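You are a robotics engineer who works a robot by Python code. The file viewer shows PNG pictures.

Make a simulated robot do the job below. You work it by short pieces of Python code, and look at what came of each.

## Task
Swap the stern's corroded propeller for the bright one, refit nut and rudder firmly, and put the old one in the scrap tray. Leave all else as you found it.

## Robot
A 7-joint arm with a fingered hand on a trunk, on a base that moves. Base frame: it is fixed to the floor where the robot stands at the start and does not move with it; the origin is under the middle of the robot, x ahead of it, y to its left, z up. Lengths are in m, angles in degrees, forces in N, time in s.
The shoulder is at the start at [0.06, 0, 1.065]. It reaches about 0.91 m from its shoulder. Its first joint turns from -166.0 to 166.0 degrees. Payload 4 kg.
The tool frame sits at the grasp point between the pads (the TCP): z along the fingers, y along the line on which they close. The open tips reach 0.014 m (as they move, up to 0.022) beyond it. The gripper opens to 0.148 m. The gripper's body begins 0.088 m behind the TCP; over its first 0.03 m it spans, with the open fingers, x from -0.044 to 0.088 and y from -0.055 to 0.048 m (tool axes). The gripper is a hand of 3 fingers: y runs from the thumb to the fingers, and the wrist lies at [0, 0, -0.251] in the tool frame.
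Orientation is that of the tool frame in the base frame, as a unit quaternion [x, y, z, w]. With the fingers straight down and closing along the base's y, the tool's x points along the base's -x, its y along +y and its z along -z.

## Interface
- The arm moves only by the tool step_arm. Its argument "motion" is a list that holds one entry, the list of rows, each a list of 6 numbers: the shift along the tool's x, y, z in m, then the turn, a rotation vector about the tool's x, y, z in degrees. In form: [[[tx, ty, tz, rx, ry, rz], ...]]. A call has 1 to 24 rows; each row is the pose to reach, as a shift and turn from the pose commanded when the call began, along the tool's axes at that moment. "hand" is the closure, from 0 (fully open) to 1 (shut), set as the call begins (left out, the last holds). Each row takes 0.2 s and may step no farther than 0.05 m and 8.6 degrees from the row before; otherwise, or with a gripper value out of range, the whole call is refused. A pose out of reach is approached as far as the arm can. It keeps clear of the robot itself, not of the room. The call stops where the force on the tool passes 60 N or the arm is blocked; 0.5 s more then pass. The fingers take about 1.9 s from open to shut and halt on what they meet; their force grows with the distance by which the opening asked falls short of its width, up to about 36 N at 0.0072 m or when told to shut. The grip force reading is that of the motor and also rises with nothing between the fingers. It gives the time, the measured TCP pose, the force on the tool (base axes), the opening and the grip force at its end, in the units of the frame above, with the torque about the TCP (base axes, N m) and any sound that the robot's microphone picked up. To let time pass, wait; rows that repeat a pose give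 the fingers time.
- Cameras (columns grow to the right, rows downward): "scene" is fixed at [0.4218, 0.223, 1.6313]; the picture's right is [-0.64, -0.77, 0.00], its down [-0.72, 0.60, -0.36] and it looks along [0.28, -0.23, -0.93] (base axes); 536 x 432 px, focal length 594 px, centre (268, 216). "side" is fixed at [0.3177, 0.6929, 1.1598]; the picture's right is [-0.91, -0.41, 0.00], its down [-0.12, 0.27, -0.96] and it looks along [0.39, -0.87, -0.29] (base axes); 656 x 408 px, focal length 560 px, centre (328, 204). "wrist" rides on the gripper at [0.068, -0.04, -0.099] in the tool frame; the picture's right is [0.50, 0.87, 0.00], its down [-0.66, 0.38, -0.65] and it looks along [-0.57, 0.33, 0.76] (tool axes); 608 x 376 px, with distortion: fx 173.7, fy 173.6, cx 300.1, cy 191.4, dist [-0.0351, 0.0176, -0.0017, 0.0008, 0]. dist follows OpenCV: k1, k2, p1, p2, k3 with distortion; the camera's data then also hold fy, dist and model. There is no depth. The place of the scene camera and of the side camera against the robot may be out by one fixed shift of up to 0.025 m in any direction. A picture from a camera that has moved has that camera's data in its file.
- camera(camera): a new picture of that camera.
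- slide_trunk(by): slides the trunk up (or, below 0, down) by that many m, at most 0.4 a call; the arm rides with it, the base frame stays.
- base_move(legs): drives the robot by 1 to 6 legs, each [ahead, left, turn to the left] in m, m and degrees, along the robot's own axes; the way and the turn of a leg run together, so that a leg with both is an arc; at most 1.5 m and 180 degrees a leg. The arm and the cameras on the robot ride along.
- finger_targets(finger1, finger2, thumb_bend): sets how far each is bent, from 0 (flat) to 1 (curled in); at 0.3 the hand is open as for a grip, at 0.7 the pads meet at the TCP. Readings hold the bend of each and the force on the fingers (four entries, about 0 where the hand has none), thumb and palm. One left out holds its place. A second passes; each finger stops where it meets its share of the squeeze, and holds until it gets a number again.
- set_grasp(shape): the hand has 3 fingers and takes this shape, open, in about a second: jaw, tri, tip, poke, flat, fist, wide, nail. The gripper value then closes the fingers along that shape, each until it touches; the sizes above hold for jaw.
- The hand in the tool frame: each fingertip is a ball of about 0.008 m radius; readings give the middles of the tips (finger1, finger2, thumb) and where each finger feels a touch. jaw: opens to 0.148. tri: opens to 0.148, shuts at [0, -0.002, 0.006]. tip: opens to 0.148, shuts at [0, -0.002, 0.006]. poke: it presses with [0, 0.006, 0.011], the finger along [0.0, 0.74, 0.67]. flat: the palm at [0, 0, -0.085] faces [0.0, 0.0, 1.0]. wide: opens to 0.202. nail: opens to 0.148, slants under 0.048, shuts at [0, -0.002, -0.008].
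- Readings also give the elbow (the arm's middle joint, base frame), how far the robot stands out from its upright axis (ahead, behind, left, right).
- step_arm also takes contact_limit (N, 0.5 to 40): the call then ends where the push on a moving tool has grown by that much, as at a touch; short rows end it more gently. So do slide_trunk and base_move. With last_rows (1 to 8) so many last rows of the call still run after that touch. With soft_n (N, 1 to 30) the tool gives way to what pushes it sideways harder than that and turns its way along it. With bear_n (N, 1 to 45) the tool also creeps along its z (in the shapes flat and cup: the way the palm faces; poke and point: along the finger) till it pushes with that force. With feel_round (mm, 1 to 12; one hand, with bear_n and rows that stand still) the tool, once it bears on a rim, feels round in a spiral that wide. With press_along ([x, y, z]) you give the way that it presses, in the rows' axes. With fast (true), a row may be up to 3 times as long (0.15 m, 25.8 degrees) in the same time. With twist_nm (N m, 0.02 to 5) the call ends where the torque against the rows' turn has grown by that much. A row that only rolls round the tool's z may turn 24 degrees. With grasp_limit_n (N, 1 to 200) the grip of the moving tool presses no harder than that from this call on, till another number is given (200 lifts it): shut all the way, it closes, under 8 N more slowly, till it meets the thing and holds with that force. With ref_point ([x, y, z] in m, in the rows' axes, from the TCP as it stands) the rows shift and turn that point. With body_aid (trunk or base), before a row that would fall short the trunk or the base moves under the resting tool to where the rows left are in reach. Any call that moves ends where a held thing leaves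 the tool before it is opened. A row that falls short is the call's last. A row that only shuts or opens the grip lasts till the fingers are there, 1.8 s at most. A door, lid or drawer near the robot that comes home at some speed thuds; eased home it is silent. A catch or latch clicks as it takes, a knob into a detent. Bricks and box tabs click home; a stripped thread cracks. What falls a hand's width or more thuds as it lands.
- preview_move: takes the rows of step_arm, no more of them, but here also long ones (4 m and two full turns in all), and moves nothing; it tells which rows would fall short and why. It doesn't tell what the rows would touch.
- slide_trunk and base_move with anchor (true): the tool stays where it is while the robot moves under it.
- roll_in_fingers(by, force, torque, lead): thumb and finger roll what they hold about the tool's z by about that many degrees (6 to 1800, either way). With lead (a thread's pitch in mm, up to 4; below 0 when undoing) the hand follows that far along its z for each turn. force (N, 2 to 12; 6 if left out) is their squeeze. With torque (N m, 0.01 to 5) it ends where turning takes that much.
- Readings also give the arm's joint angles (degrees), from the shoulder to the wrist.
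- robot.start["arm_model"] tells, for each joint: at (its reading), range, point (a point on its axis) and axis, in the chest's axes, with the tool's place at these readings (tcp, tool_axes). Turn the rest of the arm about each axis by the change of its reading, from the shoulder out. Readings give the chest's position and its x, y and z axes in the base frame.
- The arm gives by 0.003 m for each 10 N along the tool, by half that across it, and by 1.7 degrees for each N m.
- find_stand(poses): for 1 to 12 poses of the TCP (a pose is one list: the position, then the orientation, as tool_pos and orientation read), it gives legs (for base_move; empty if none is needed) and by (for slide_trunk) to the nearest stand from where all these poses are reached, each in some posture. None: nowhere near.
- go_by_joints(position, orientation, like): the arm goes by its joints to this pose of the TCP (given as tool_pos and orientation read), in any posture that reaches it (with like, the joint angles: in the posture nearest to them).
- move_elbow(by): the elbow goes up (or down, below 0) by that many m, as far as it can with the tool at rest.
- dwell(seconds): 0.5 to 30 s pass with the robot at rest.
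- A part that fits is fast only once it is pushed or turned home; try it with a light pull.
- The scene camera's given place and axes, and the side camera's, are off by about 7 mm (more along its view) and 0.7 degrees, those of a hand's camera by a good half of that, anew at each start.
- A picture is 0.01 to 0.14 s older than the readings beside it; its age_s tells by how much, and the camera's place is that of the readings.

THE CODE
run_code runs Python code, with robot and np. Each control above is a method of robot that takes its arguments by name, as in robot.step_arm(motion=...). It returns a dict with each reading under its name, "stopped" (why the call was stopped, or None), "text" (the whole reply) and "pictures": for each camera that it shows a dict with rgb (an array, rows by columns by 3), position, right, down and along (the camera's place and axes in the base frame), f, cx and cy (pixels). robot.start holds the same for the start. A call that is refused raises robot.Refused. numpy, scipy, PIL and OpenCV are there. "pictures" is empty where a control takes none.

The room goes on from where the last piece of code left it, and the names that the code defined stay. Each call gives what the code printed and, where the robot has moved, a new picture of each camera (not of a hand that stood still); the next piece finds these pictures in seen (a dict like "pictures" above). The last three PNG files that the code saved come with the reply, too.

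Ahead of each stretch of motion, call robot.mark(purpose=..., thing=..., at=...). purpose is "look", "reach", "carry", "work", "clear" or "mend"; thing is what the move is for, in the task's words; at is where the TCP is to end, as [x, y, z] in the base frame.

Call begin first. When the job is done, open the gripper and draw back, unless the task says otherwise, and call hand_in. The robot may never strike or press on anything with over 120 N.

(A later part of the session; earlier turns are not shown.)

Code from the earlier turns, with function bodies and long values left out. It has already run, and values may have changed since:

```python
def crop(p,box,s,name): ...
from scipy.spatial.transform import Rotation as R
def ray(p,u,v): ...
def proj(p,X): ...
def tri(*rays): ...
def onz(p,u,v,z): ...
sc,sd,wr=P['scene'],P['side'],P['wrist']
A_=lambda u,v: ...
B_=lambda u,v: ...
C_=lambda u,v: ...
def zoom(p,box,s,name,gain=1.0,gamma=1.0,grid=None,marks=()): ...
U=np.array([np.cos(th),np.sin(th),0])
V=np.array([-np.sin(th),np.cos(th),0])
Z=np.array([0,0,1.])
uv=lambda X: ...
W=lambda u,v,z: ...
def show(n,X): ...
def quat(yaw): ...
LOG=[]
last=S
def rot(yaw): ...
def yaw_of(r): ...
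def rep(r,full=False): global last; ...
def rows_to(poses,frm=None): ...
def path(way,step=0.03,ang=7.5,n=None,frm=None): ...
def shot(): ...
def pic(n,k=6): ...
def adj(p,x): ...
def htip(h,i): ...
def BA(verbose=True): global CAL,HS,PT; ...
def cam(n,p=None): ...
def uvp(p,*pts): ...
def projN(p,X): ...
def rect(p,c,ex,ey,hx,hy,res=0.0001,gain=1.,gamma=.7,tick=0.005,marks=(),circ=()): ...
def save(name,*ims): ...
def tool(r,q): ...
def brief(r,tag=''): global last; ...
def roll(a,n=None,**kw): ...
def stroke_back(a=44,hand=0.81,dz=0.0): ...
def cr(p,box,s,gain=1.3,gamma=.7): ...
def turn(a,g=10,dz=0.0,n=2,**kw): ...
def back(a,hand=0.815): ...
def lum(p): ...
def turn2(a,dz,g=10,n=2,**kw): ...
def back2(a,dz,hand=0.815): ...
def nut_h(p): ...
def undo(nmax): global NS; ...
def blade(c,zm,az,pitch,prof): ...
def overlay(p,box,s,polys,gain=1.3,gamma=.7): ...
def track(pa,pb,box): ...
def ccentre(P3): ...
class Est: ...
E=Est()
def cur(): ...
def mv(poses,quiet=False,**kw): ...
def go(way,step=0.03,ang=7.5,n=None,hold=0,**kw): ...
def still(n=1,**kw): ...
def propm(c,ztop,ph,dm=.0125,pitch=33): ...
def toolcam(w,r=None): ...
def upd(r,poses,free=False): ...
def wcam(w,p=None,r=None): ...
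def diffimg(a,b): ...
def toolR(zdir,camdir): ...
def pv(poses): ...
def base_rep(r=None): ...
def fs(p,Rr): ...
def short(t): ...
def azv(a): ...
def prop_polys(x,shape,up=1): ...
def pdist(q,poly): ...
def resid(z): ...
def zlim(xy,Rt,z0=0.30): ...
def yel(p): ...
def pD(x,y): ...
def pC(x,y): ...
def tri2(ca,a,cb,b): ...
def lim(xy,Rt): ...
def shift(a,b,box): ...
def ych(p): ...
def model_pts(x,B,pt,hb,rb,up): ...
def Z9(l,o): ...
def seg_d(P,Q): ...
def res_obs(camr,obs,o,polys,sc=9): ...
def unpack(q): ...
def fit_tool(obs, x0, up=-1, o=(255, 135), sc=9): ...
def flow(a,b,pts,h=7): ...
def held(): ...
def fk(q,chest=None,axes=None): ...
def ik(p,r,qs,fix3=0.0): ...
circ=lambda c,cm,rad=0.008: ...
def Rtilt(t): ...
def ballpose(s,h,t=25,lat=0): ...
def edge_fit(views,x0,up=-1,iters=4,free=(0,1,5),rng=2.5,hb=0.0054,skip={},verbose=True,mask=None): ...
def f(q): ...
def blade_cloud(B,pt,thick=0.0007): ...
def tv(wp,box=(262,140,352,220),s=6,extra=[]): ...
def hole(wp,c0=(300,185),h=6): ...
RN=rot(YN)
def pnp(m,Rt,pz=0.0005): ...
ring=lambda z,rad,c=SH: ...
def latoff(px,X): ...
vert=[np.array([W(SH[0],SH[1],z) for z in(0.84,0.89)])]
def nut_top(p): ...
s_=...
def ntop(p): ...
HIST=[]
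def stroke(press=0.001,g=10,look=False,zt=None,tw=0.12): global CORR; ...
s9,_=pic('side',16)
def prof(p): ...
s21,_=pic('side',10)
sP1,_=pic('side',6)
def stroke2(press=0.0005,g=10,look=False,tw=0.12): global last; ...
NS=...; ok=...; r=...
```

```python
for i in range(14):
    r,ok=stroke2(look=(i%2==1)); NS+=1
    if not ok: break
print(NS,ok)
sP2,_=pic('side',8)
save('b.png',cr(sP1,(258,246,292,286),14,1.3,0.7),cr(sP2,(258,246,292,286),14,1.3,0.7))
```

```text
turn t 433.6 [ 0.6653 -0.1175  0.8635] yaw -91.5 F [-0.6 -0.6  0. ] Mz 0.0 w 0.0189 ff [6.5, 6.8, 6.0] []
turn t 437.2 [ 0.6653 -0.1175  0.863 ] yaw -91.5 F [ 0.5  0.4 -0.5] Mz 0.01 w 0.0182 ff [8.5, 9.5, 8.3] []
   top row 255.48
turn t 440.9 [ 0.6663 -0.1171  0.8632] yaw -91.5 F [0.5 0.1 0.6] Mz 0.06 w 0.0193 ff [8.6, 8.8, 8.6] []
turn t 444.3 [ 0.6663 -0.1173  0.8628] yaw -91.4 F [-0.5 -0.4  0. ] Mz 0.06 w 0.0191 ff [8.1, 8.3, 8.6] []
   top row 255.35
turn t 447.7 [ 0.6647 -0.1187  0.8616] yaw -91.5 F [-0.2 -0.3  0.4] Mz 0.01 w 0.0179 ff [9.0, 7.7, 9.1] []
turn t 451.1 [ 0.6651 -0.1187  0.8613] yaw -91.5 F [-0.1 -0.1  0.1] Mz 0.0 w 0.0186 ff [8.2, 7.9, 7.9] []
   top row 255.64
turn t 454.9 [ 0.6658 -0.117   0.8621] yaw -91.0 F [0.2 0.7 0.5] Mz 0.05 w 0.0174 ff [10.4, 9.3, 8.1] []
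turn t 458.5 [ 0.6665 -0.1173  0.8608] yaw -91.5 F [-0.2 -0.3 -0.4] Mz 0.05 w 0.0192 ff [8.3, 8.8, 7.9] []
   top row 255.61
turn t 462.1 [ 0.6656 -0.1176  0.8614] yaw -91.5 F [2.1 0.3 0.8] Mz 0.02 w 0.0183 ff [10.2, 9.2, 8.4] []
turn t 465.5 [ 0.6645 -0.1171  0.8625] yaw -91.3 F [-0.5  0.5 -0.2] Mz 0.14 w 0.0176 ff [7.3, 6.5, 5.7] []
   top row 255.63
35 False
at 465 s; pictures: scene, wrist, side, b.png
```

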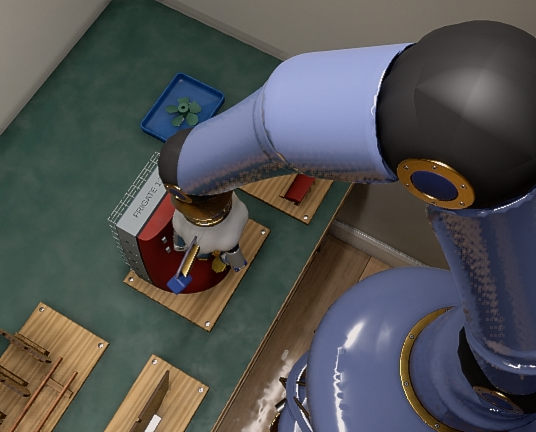

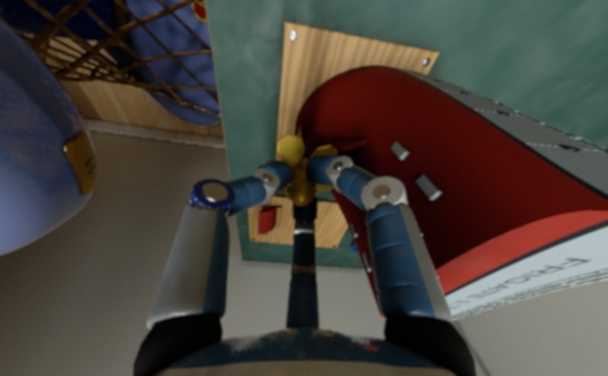

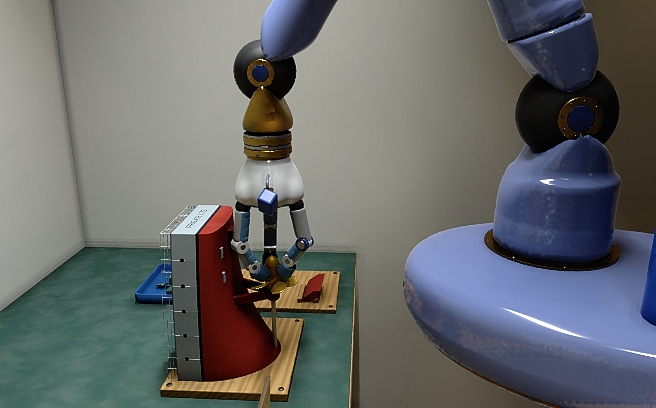

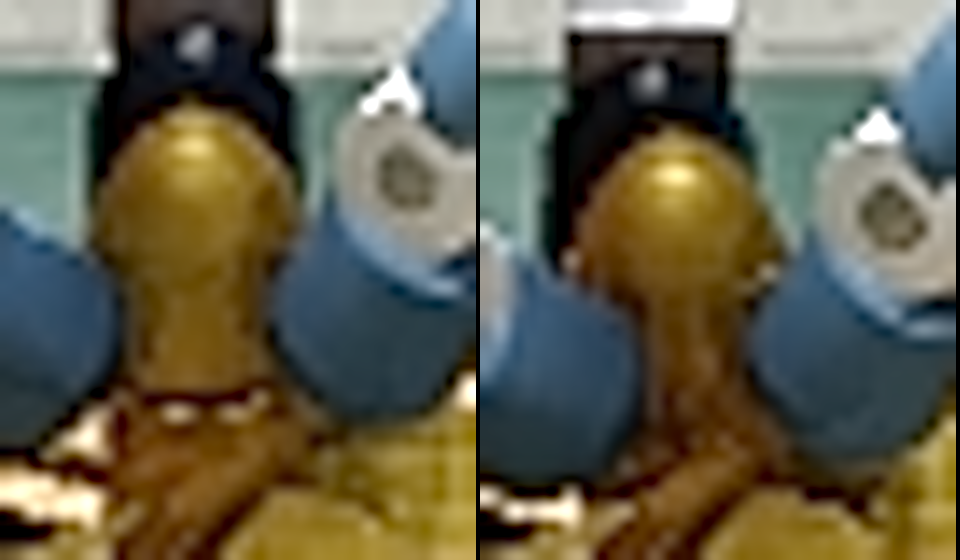

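```python
for r_ in LOG:
    if 20<r_['time_s']<49:
        print(r_['time_s'],uv(np.array(r_['tool_pos'])),'y%.1f'%yaw_of(r_),'F',uv(np.array(r_['ft_force'])).round(1),'M',r_['moment'],'w',r_['gripper_width'],'g',r_['grip_force'],[r_['finger forces'][i] for i in(0,1,4)],np.round(np.array(r_['fingertips'])[:,:2]*1e3,1).tolist(),[l[:260] for l in r_['text'].split('\n') if l.startswith(('heard','stopped','rolled','the '))])
print(last['fingertips'],last['moment'])
```

```text
22.4 [ 0.6664 -0.1177  0.9476] y-69.1 F [ 0.3 -0.9  0.6] M [0.01, -0.03, 0.0] w 0.05 g 0.0 [0.0, 0.0, 0.1] [[28.9, 16.9], [-27.1, 15.8], [0.1, -32.8]] []
23.3 [ 0.6663 -0.1181  0.9476] y-69.1 F [-0.6 -0.3  0.3] M [-0.02, -0.03, -0.01] w 0.1403 g 0.1 [0.0, 0.1, 0.1] [[70.0, 40.0], [-69.0, 40.1], [-0.1, -80.9]] []
26.1 [ 0.665  -0.1175  0.8655] y-69.5 F [-0.5  0.2  0.3] M [0.02, -0.03, -0.03] w 0.0338 g 0.0 [0.0, 0.0, 0.1] [[18.2, 10.9], [-18.4, 10.0], [-0.3, -22.8]] []
27.0 [ 0.6651 -0.1163  0.8603] y-69.5 F [-0.2  0.1  0.1] M [0.08, 0.01, 0.0] w 0.0372 g 0.0 [0.0, 0.0, 0.0] [[22.1, 13.5], [-23.5, 13.2], [0.6, -25.2]] []
33.0 [ 0.6651 -0.1181  0.8601] y-49.4 F [0.5 0.5 0.6] M [-0.01, -0.02, 0.01] w 0.0261 g 0.2 [0.0, 0.0, 0.0] [[17.6, 11.1], [-18.8, 10.9], [-0.1, -20.7]] []
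33.9 [ 0.6649 -0.1186  0.8603] y-91.6 F [ 0.3 -0.3 -0.6] M [-0.02, -0.01, 0.03] w 0.0261 g 0.2 [0.0, 0.0, 0.0] [[19.0, 10.0], [-18.8, 10.9], [-0.1, -20.7]] []
35.4 [ 0.6646 -0.1185  0.8598] y-91.3 F [-2.   0.2  0.2] M [-0.02, 0.03, 0.05] w 0.0168 g 17.0 [13.3, 14.2, 14.5] [[15.7, 8.1], [-13.7, 8.4], [0.0, -14.6]] []
36.7 [ 0.6649 -0.1186  0.8589] y-47.4 F [-0.6 -2.7 -0.4] M [-0.01, 0.03, -0.2] w 0.0165 g 17.9 [18.3, 15.8, 16.5] [[9.7, 13.6], [-15.5, 2.3], [0.1, -14.3]] []
38.8 [ 0.6645 -0.1169  0.8592] y-91.5 F [ 0.2 -0.4 -0.2] M [0.0, 0.02, -0.02] w 0.0286 g 0.0 [0.0, 0.0, 0.0] [[19.8, 11.1], [-18.8, 10.8], [-0.1, -20.9]] []
40.0 [ 0.6648 -0.118   0.8586] y-91.3 F [-2.3  0.8 -0.7] M [0.02, -0.01, 0.03] w 0.018 g 35.7 [31.1, 31.6, 32.9] [[14.1, 7.0], [-13.8, 7.6], [0.4, -13.3]] []
41.1 [ 0.6632 -0.1153  0.859 ] y-69.5 F [-2.4  4.5  0. ] M [-0.04, 0.03, -0.11] w 0.0181 g 35.4 [29.9, 37.3, 36.5] [[8.7, 11.1], [-17.3, 2.2], [0.4, -13.3]] []
42.2 [ 0.6657 -0.1308  0.8584] y-47.6 F [  3.3 -29.4  -4.1] M [-0.09, 0.1, -0.03] w 0.0148 g 36.0 [0.0, 25.0, 48.9] [[7.1, -17.2], [8.0, 19.1], [0.2, -5.5]] []
45.8 [ 0.6645 -0.1175  0.8605] y-69.4 F [ 0.2 -0.8  0.2] M [-0.01, -0.01, -0.02] w 0.0333 g 0.1 [0.0, 0.0, 0.0] [[20.8, 12.0], [-20.9, 11.4], [0.7, -23.7]] []
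46.6 [ 0.6646 -0.1181  0.8605] y-91.3 F [ 0.9  0.1 -0.2] M [-0.03, -0.01, -0.03] w 0.0277 g 0.1 [5.4, 5.8, 4.6] [[14.8, 8.4], [-14.0, 7.6], [-0.3, -17.5]] []
48.7 [ 0.6659 -0.1198  0.861 ] y-47.1 F [ 2.6 -2.6 -0.3] M [-0.03, -0.01, -0.04] w 0.0237 g 9.7 [6.6, 5.2, 4.8] [[13.9, 10.3], [-14.1, 7.2], [-0.8, -15.9]] []
[[0.0138, 0.0045, 0.0062], [-0.013, 0.0114, 0.0051], [-0.0003, -0.0154, 0.0037]] [0.04, 0.04, 0.14]
at 465 s; pictures: none, as the robot has not moved
```

```python
def lat(r):
    T=np.array(r['fingertips'])[:,:2]; out=[]
    for t,a in zip(T,(30,150,270)):
        a=np.radians(a); out.append(round(float((-t[0]*np.sin(a)+t[1]*np.cos(a))*1e3),1))
    return out
r=brief(back2(-40,0.0),'back')
r=brief(robot.step_arm(motion=[[[0]*6,[0]*6]],hand=1.0,grasp_limit_n=18),'grip'); print(lat(r))
def tstep(a,off=0.006):
    r=brief(robot.step_arm(motion=[[[0,0,0.0001,0,0,a/2],[0,0,0.0002,0,0,a],[0,0,0.0002,0,0,a]]],ref_point=[0,-off,0],twist_nm=0.25),'turn')
    print('   lat',lat(r),'M',r['moment'],'touch',r.get('touch'))
    return r
for i in range(3):
    r=tstep(10)
    if r['stopped'] or r['moment'][2]>0.27 or max(abs(x) for x in lat(r))>7 or np.hypot(*r['ft_force'][:2])>9: break
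```

```text
back t 467.4 [ 0.6662 -0.1182  0.8612] yaw -50.9 F [0.7 0.1 0.1] Mz 0.0 w 0.0275 ff [0.0, 0.0, 0.0] []
grip t 468.5 [ 0.6664 -0.1182  0.8608] yaw -51.3 F [0.2 0.7 0.9] Mz 0.01 w 0.0182 ff [11.3, 10.5, 10.3] []
[-0.7, -0.2, -0.1]
turn t 469.5 [ 0.666  -0.1183  0.8609] yaw -61.2 F [0.3 3.  0. ] Mz 0.05 w 0.0178 ff [16.8, 13.0, 14.7] []
   lat [-1.2, -2.3, -0.1] M [0.03, 0.04, 0.05] touch [[0.0112, 0.0035, 0.0061], [-0.0078, 0.0065, 0.0051], [-0.0004, -0.0111, 0.0049]]
turn t 470.4 [ 0.6661 -0.1183  0.8607] yaw -71.2 F [ 0.3  2.7 -0.3] Mz 0.12 w 0.0187 ff [16.9, 15.2, 15.7] []
   lat [-2.8, -3.1, 0.4] M [0.05, 0.0, 0.12] touch [[0.0117, 0.0027, 0.0046], [-0.0086, 0.0063, 0.0052], [0.0001, -0.0115, 0.0053]]
turn t 471.2 [ 0.666  -0.1186  0.8606] yaw -80.6 F [-0.1  6.9  0.1] Mz 0.18 w 0.0186 ff [18.0, 15.1, 16.0] []
   lat [-3.4, -3.1, 0.5] M [0.04, 0.03, 0.18] touch [[0.0113, 0.003, 0.0061], [-0.0086, 0.0065, 0.0051], [0.0003, -0.011, 0.0045]]
at 471 s; pictures: scene, wrist, side
```

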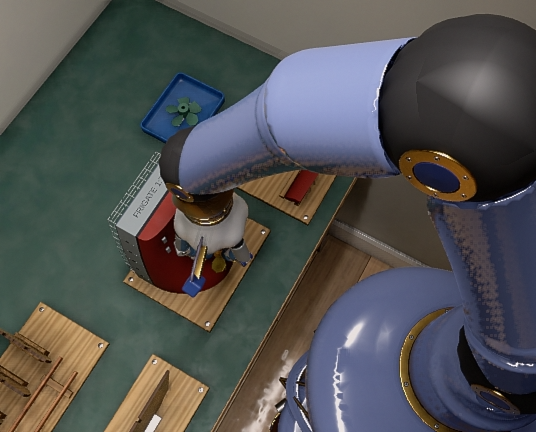

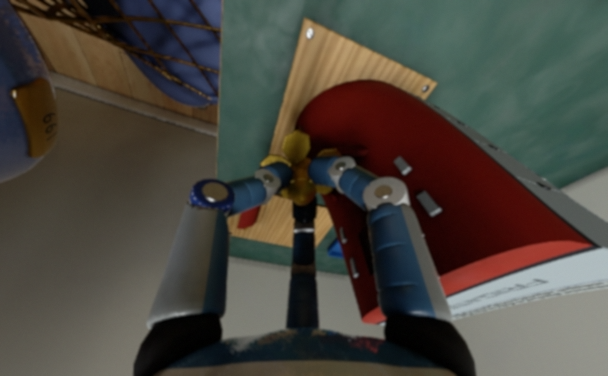

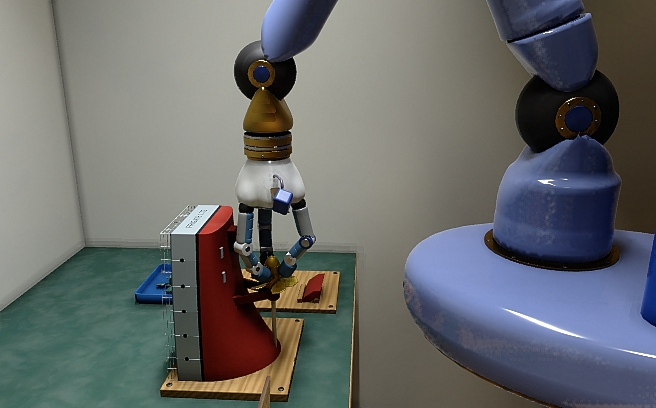

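```python
r=tstep(10,off=-0.002)
print(r['text'][:600])
```

```text
turn t 472.2 [ 0.6636 -0.117   0.8607] yaw -90.8 F [-7.  13.   0.1] Mz 0.17 w 0.0177 ff [19.2, 0.0, 13.8] []
   lat [0.5, 13.3, -0.1] M [0.13, 0.0, 0.17] touch [[0.0096, 0.007, 0.0062], None, [-0.0019, -0.0085, 0.0036]]
time_s: 472.2
tool_pos: [0.6623, 0.124, 0.8607]
orientation: [0.712, 0.702, -0.003, -0.001]
ft_force: [-11.1, 9.7, 0.1]
moment: [0.13, 0.0, 0.17]
gripper_width: 0.0177
grip_force: 18.3
shape: tip
bend: [0.66, 0.73, 0.65]
finger forces: [19.2, 0.0, 0.1, 0.0, 13.8, 0.0]
fingertips: [[0.0135, 0.0084, 0.0062], [-0.0109, -0.0091, -0.001], [-0.0001, -0.013, 0.0045]]
touch: [[0.0096, 0.007, 0.0062], -, [-0.0019, -0.0085, 0.0036]]
joint angles: [-19.4, 20.9, 2.0, 127.5, -1.1, 31.8, 22.2]
elbow: [0.4772, 0.0487, 1.3662]
joints allow a turn about the tool's z of: [210.0, -250.0]
trunk travel left (down,
at 472 s; pictures: scene, wrist, side
```

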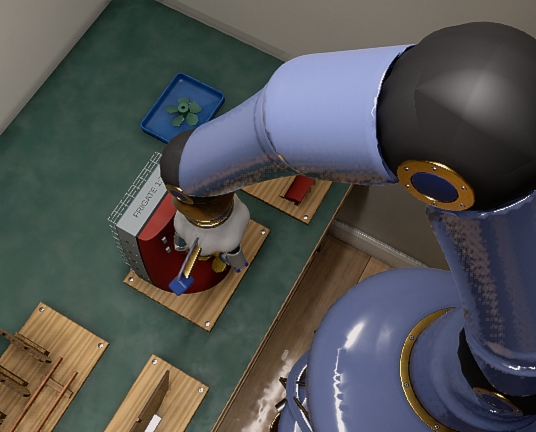

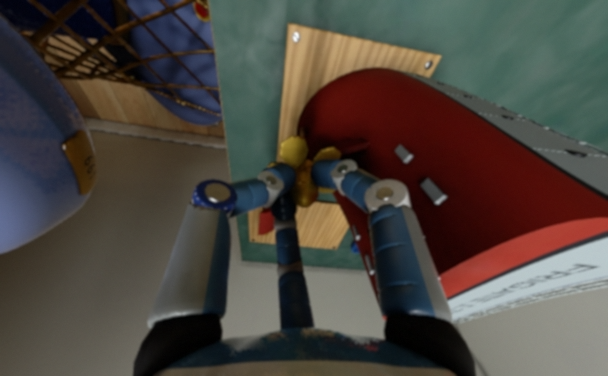

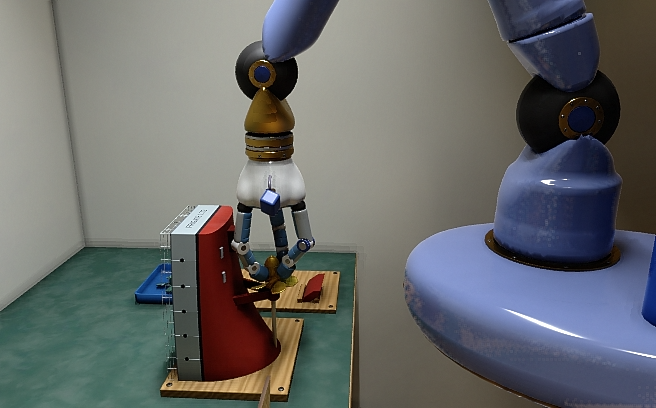

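```python
r=brief(robot.step_arm(motion=[[[0]*6]],hand=0.80),'open'); print(lat(r),r['fingertips'])
sP3,_=pic('side',8); wP3,_=pic('wrist',4); print(nut_h(sP3))
save('b.png',cr(sP2,(252,246,298,296),10,1.3,0.7),cr(sP3,(252,246,298,296),10,1.3,0.7))
save('a.png',cr(wP3,(255,120,345,215),9,1.6,0.75))
```

```text
open t 474.5 [ 0.6624 -0.1147  0.8598] yaw -90.5 F [-0.1 -0.3 -0.4] Mz 0.02 w 0.0305 ff [0.0, 0.0, 0.0] []
[0.6, -0.9, -0.5] [[0.0199, 0.0122, 0.0057], [-0.02, 0.0126, 0.0054], [-0.0005, -0.0225, 0.0067]]
255.85
at 474 s; pictures: scene, wrist, side, b.png, a.png
```

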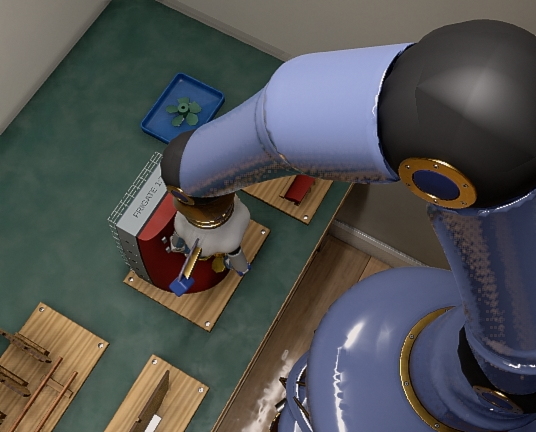

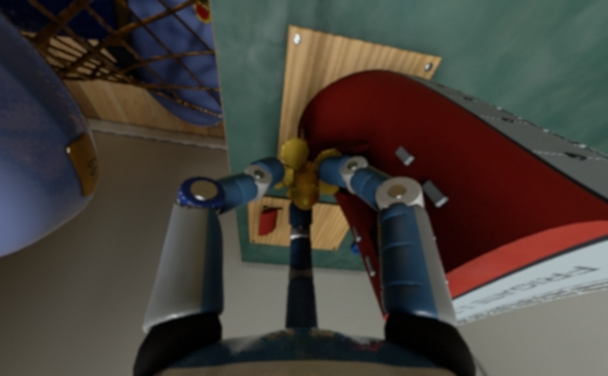

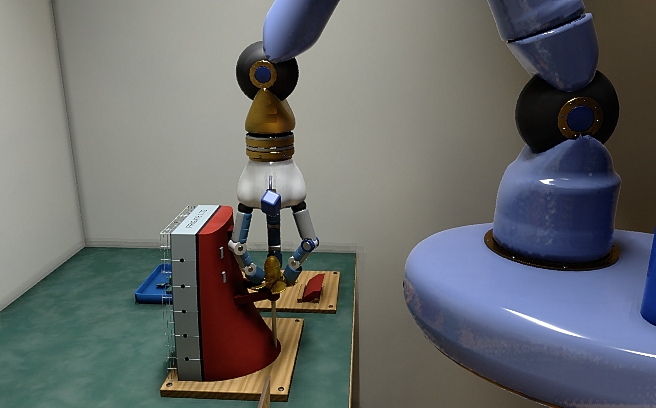

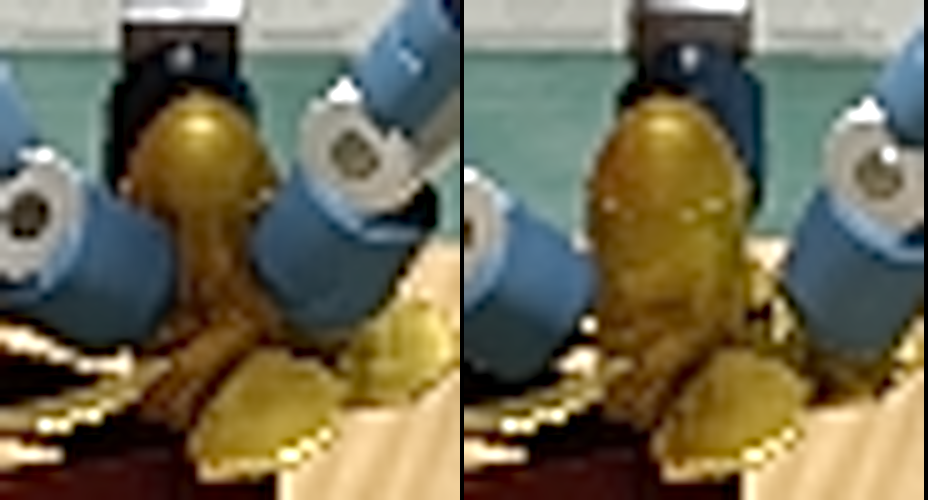

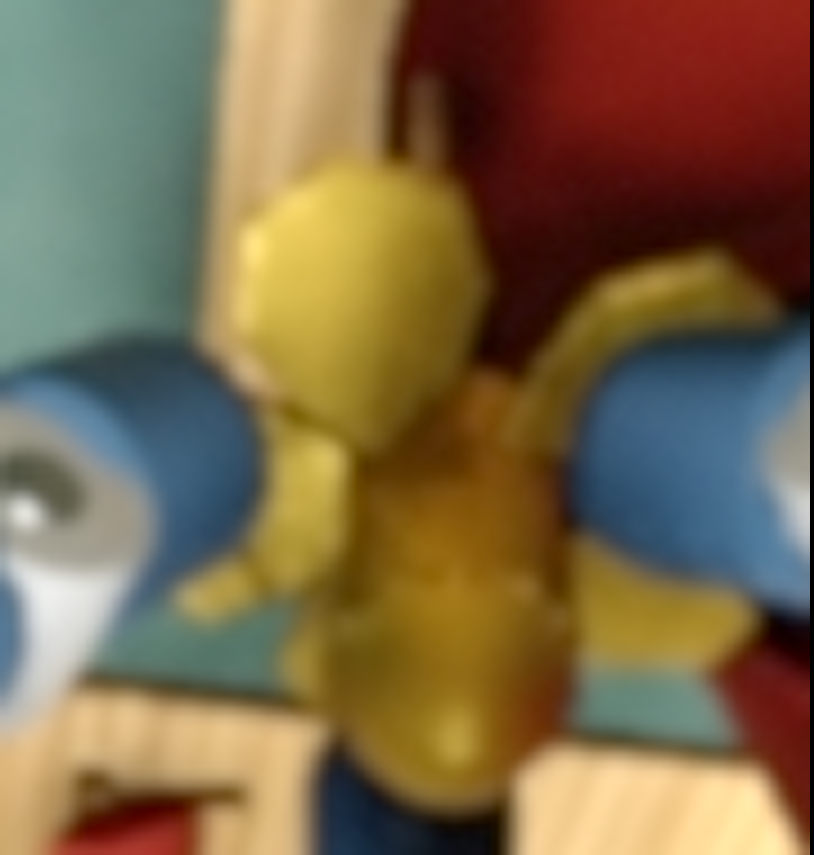

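```python
upd(last,None,free=True)
PA=W(0.6659,-0.1180,0.8612)
r=mv([(0.3*E.p+0.7*PA,rot(-83)),(PA,rot(-75)),(PA,rot(-67)),(PA,rot(-59))],quiet=True)
r=brief(robot.step_arm(motion=[[[0]*6,[0]*6,[0]*6]],hand=1.0,grasp_limit_n=18),'grip'); print(lat(r),r.get('mean force'))
def tstep(a,off=0.002):
    r=brief(robot.step_arm(motion=[[[0,0,0,0,0,a/2],[0,0,0.0001,0,0,a],[0,0,0.0001,0,0,a]]],ref_point=[0,-off,0],twist_nm=0.2),'turn')
    print('   lat',lat(r),'M',r['moment'],'touch',r.get('touch'))
    return r
if np.hypot(*r['ft_force'][:2])<5:
    for a_ in(14,7,5):
        r=tstep(a_)
        if r['stopped'] or r['moment'][2]>0.215 or max(abs(x) for x in lat(r))>4.5 or np.hypot(*r['ft_force'][:2])>7: break
```

```text
t 475.9 [ 0.6685 -0.1234  0.8626] yaw -59.6 F [-0.  -0.4 -1.3] Mz -0.02 w 0.0298 ff [0.1, 0.0, 0.0] []
grip t 477.2 [ 0.6687 -0.1236  0.8625] yaw -59.7 F [-0.3 -0.2 -0.2] Mz 0.01 w 0.0168 ff [1.7, 2.3, 2.3] []
[-0.2, -0.2, -0.3] [-0.25, -0.21, 0.26]
turn t 478.1 [ 0.6691 -0.125   0.8622] yaw -73.6 F [-2.4 -4.7  0.3] Mz 0.17 w 0.0166 ff [17.1, 13.8, 19.3] []
   lat [-1.2, -2.6, 0.2] M [-0.02, 0.05, 0.17] touch [[0.0143, 0.0045, 0.0045], [-0.0013, 0.0015, 0.0054], [0.0017, -0.0121, 0.0057]]
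turn t 479.0 [ 0.6685 -0.1277  0.8615] yaw -80.6 F [-3.5 -9.7 -0.7] Mz 0.14 w 0.0154 ff [0.0, 14.0, 19.7] []
   lat [6.6, -0.3, 0.2] M [0.0, 0.07, 0.14] touch [None, [0.0002, 0.0023, 0.0043], [0.0019, -0.0126, 0.0064]]
at 479 s; pictures: scene, wrist, side
```

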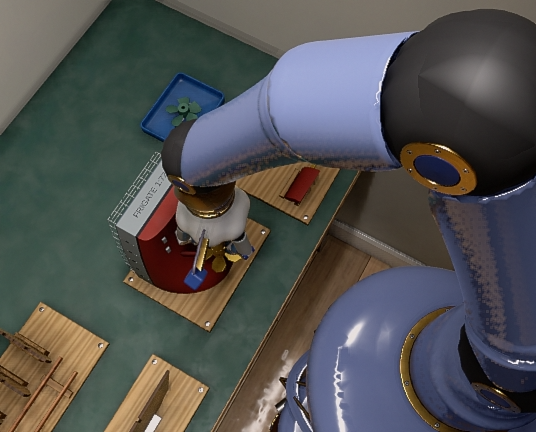

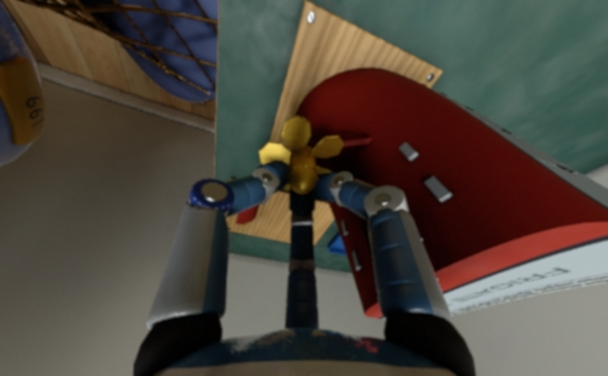

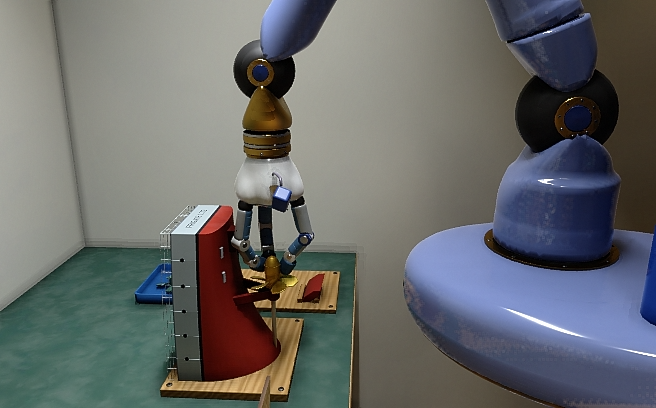

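```python
robot.mark(purpose='mend',thing='nut',at=[float(x) for x in PA])
r=brief(robot.step_arm(motion=[[[0]*6]],hand=0.78),'open'); print(lat(r))
r=brief(robot.dwell(seconds=1.0),'rest')
wP4,_=pic('wrist',5); sP4,_=pic('side',6); upd(last,None,free=True)
wc4=wcam(wP4)
save('a.png',overlay(wc4,(255,120,345,215),9,[ring(0.850,0.0108,(0.6655,-0.1183)),ring(0.862,0.0108,(0.6655,-0.1183)),ring(0.875,0.0005,(0.6655,-0.1183))],1.6,0.75))
save('b.png',overlay(cam('side',sP4),(245,240,305,300),14,vert,1.3,0.7))
```

```text
open t 480.7 [ 0.6681 -0.1272  0.861 ] yaw -80.5 F [-1.2 -0.4  0. ] Mz -0.01 w 0.032 ff [0.0, 0.1, 0.0] []
[0.0, 0.7, 0.2]
rest t 481.7 [ 0.6681 -0.1274  0.8611] yaw -80.5 F [-0.1 -0.5  0.8] Mz -0.01 w 0.032 ff [0.1, 0.0, 0.1] []
at 482 s; pictures: scene, wrist, side, a.png, b.png
```

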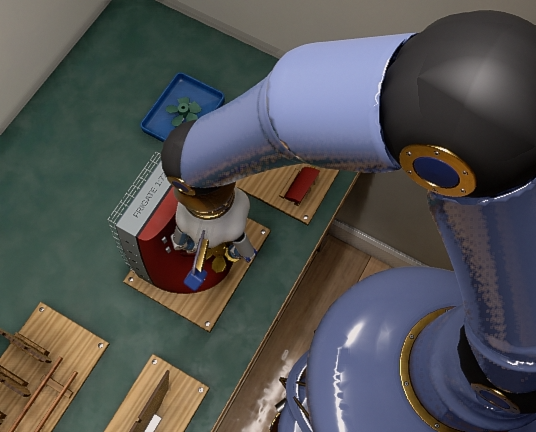

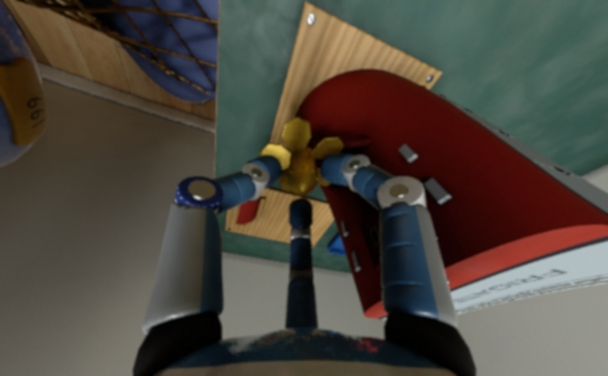

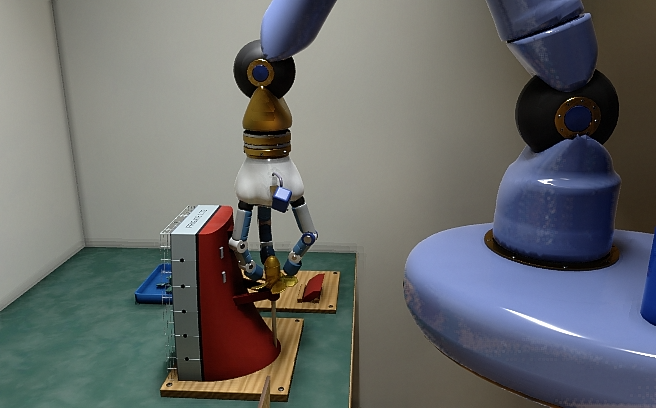

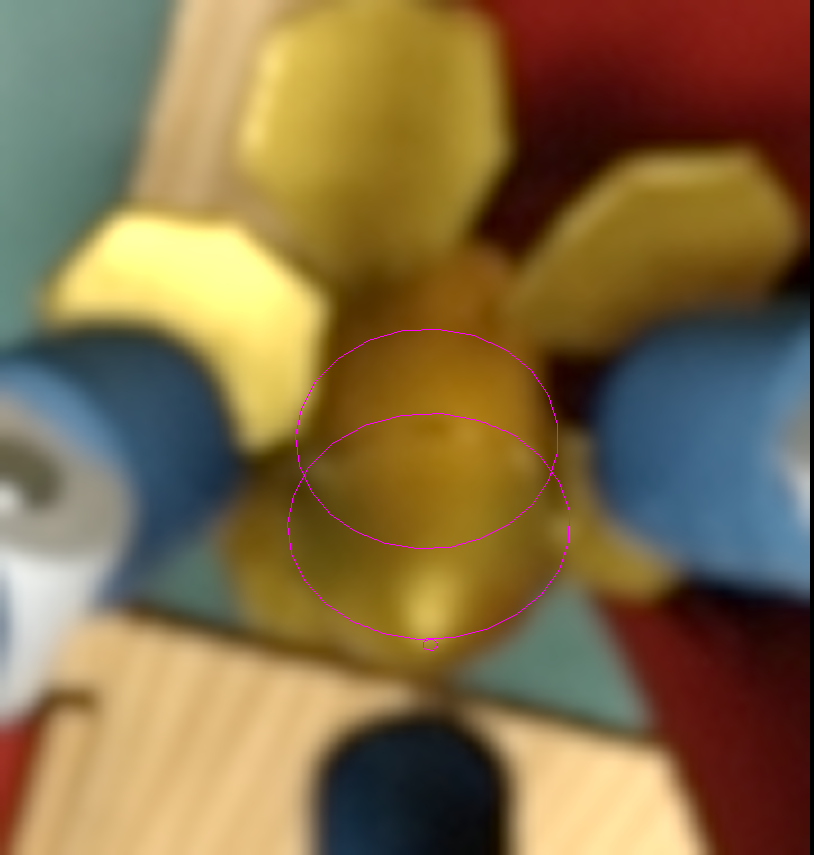

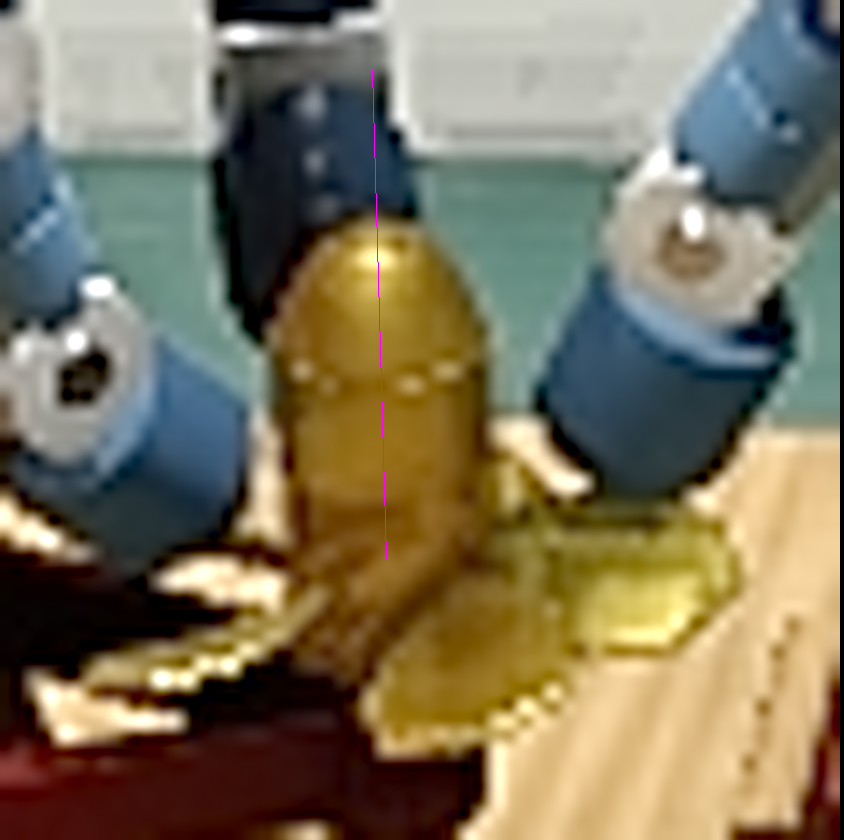

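```python
print([(r_['time_s'],r_['robot x, y, heading'],r_['chest position']) for r_ in LOG[-12::3]])
E.p=W(0.6686,-0.1243,0.8622); E.r=rot(-80.6); E.P=np.eye(3)*0.0008**2
PA=W(0.6658,-0.1180,0.8615)
r=mv([(0.3*E.p+0.7*PA,rot(-76)),(PA,rot(-68)),(PA,rot(-60)),(PA,rot(-54))])
wP5,_=pic('wrist',5)
wc5=wcam(wP5)
save('a.png',overlay(wc5,(255,130,345,220),9,[ring(0.850,0.0108,uv(E.p)),ring(0.862,0.0108,uv(E.p)),ring(0.875,0.0005,uv(E.p))],1.6,0.75))
```

```text
[(468.5, [0.2723, -0.002, -0.9], [0.2735, 0.0007, 1.0666]), (471.2, [0.2722, -0.0019, -0.9], [0.2708, 0.0004, 1.0671]), (475.9, [0.2723, -0.002, -0.9], [0.2722, -0.0004, 1.0671]), (479.0, [0.2723, -0.0021, -0.9], [0.2725, -0.0015, 1.0649])]
t 482.8 uvz [ 0.6672 -0.1181  0.8599] yaw -54.0 tilt [ 0.22 -0.42] F [0.2 0.8 0.5] M [-0.022 -0.002 -0.03 ] w 0.032 g 0.1 stop None
    finger forces: [0.0, 0.0, 0.0, 0.0, 0.0, 0.0]
    fingertips: [[0.021, 0.0116, 0.0063], [-0.0213, 0.0115, 0.0058], [-0.0009, -0.0244, 0.0059]]
    joint angles: [-12.6, 21.2, 10.2, 127.4, -7.9, 31.8, -7.9]
    joints allow a turn about the tool's z of: [250.0, -210.0]
    est [ 0.6665 -0.1181  0.8607] +- [0.58 0.58 0.58]
at 483 s; pictures: scene, wrist, side, a.png
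```

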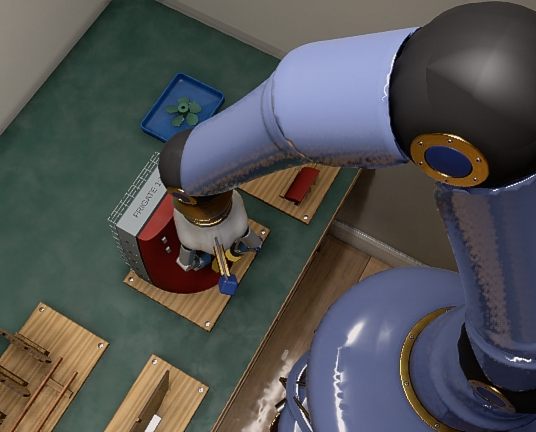

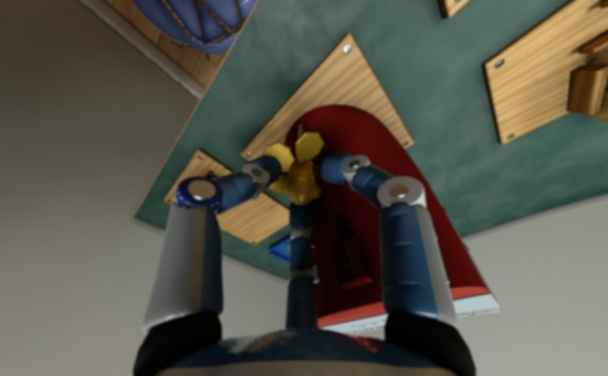

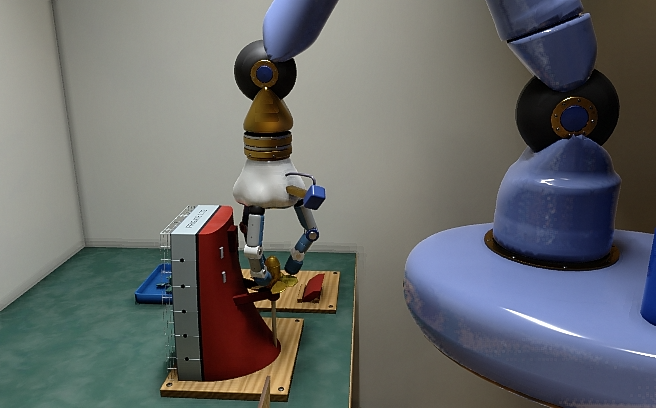

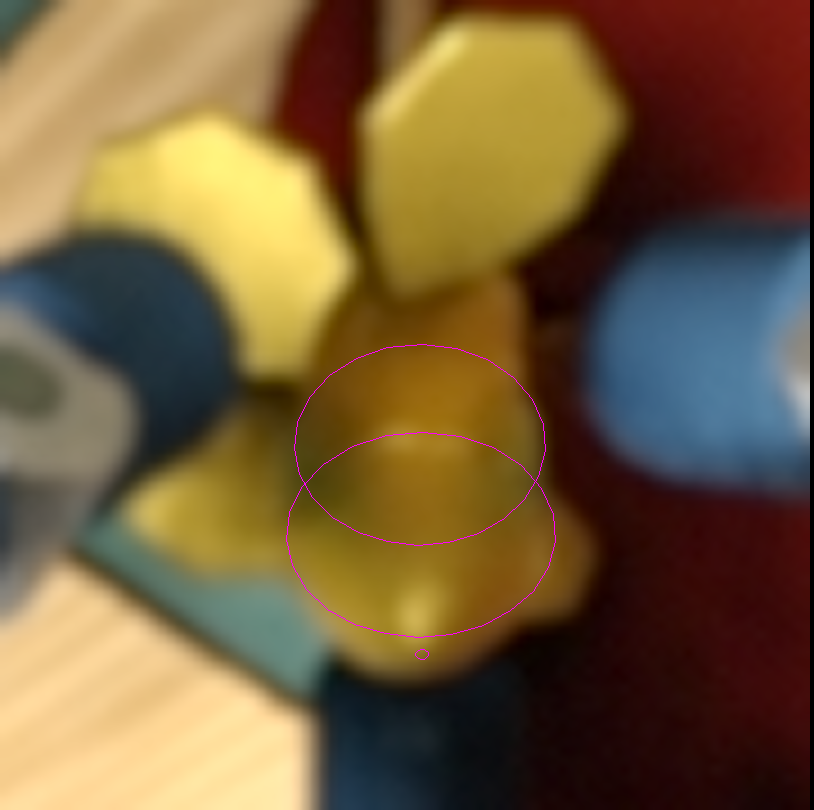

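```python
robot.mark(purpose='work',thing='nut',at=[float(x) for x in PA])
r=brief(robot.step_arm(motion=[[[0]*6,[0]*6,[0]*6]],hand=1.0,grasp_limit_n=16),'grip'); print(lat(r),r.get('touch'))
def tstep(a):
    r=brief(robot.step_arm(motion=[[[0,0,0,0,0,a/2],[0,0,0,0,0,a],[0,0,0,0,0,a]]],twist_nm=0.22),'turn')
    print('   lat',lat(r),'M',r['moment'],'touch',r.get('touch'))
    return r
if np.hypot(*r['ft_force'][:2])<4 and abs(uv(np.array(r['tool_pos']))[1]+0.118)<0.002:
    for a_ in(16,8,6,6):
        r=tstep(a_)
        if r['stopped'] or r['moment'][2]>0.225 or max(abs(x) for x in lat(r))>5.5 or np.hypot(*r['ft_force'][:2])>5.5: break
```

```text
grip t 484.0 [ 0.6666 -0.1183  0.8598] yaw -54.3 F [-1.7 -0.1  0.3] Mz -0.04 w 0.0139 ff [10.2, 10.0, 12.2] []
[0.2, 0.4, 0.4] [[0.0099, 0.0062, 0.0064], [-0.0075, 0.0067, 0.0055], [-0.0007, -0.0117, 0.0061]]
turn t 485.1 [ 0.6651 -0.1188  0.8603] yaw -70.0 F [-1.7 -4.5  0. ] Mz 0.13 w 0.0147 ff [14.3, 11.8, 18.4] []
   lat [-2.0, -1.8, -0.3] M [-0.03, 0.04, 0.13] touch [[0.0117, 0.0043, 0.0058], [-0.006, 0.0063, 0.0055], [0.0007, -0.0114, 0.0063]]
turn t 486.0 [ 0.664  -0.1187  0.8606] yaw -77.7 F [-2.5 -2.5  0.5] Mz 0.18 w 0.0149 ff [14.5, 15.6, 19.8] []
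   lat [-2.3, -3.0, 0.2] M [-0.01, 0.04, 0.18] touch [[0.0106, 0.0044, 0.0062], [-0.0071, 0.0074, 0.0048], [0.0003, -0.011, 0.0064]]
turn t 487.1 [ 0.6656 -0.117   0.8615] yaw -84.0 F [-2.3  2.5 -0.7] Mz 0.21 w 0.0146 ff [12.5, 18.3, 18.4] []
   lat [-1.4, -2.4, 0.2] M [-0.03, 0.02, 0.21] touch [[0.0089, 0.003, 0.0049], [-0.0084, 0.0055, 0.0066], [-0.0006, -0.0108, 0.0062]]
turn t 488.2 [ 0.6682 -0.1163  0.8606] yaw -89.5 F [-0.8  2.7  0.1] Mz 0.33 w 0.0147 ff [13.8, 18.4, 18.8] []
   lat [-1.5, -2.4, 0.1] M [0.0, 0.06, 0.33] touch [[0.0084, 0.0051, 0.0055], [-0.0093, 0.0068, 0.0058], [-0.0001, -0.0117, 0.007]]
at 488 s; pictures: scene, wrist, side
```

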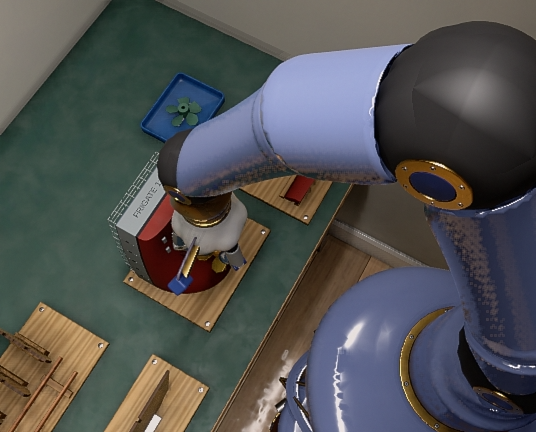

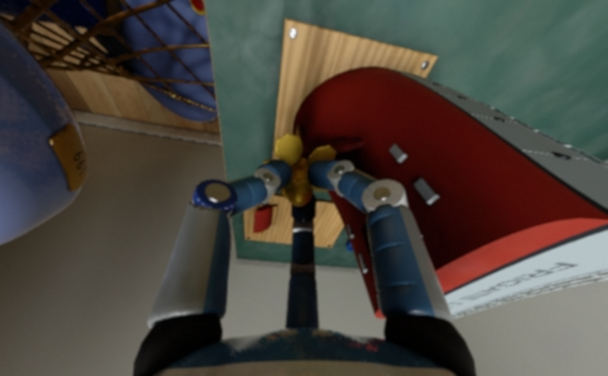

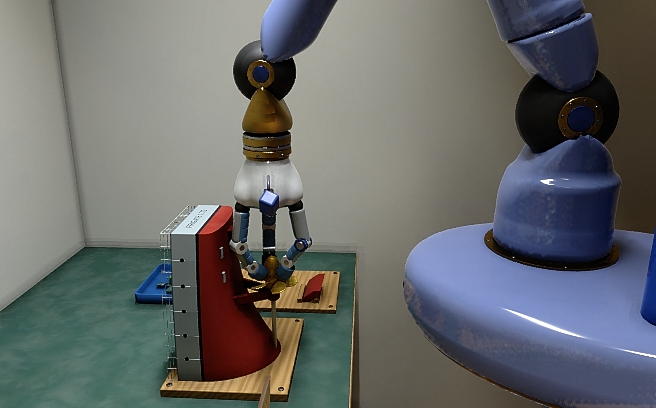

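```python
E.p=W(0.6662,-0.1180,0.8610); E.r=rot(-90.0); E.P=np.eye(3)*0.0008**2
robot.mark(purpose='clear',thing='nut',at=[float(x) for x in W(0.664,-0.119,0.895)])
p0,r0=cur()
r=mv([(p0,r0),(p0+0.005*Z,rot(-86)),(p0+0.014*Z,rot(-80)),(p0+0.025*Z-0.001*U,rot(-74)),(p0+0.035*Z-0.003*U-0.002*V,rot(-70))],hand=0.79)
robot.mark(purpose='reach',thing='rudder',at=[float(x) for x in W(0.633,-0.297,0.75)])
r=go([(W(0.652,-0.16,0.897),RN),(W(0.638,-0.25,0.86),RN),(W(0.633,-0.297,0.812),RN)],step=0.022)
wR1,_=pic('wrist',6); sR1,_=pic('side',10); cR1,_=pic('scene',6)
save('a.png',cr(wR1,(230,80,380,210),7,1.3,0.75))
save('b.png',cr(sR1,(290,265,340,310),18,1.2,0.75))
save('c.png',cr(sd,(235,215,315,310),6,1.3,0.7),cr(sR1,(235,215,315,310),6,1.3,0.7))
```

```text
t 490.6 uvz [ 0.6637 -0.1171  0.8964] yaw -70.2 tilt [ 0.32 -0.47] F [0. 0. 0.] M [ 0.009 -0.004  0.01 ] w 0.0299 g 0.0 stop None
    finger forces: [0.0, 0.0, 0.0, 0.0, 0.0, 0.0]
    fingertips: [[0.0202, 0.0107, 0.0058], [-0.0196, 0.0125, 0.0062], [-0.0001, -0.0239, 0.0061]]
    joint angles: [-15.6, 15.8, 6.6, 126.6, -3.9, 37.5, 4.5]
    joints allow a turn about the tool's z of: [230.0, -230.0]
    est [ 0.6635 -0.1183  0.8962] +- [0.62 0.62 0.62]
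t 493.2 uvz [ 0.6349 -0.3001  0.8116] yaw -69.2 tilt [ 0.22 -0.12] F [-0.3 -1.1 -0.2] M [ 0.013  0.006 -0.01 ] w 0.0299 g 0.2 stop None
    finger forces: [0.1, 0.0, 0.1, 0.1, 0.0, 0.0]
    fingertips: [[0.0202, 0.0107, 0.0058], [-0.0196, 0.0125, 0.0062], [-0.0001, -0.0239, 0.0061]]
    joint angles: [9.3, 29.9, 1.7, 124.8, -2.0, 25.2, -27.7]
    joints allow a turn about the tool's z of: [260.0, -200.0]
    est [ 0.6344 -0.2993  0.8117] +- [0.69 0.69 0.69]
at 493 s; pictures: scene, wrist, side, a.png, b.png, c.png
```

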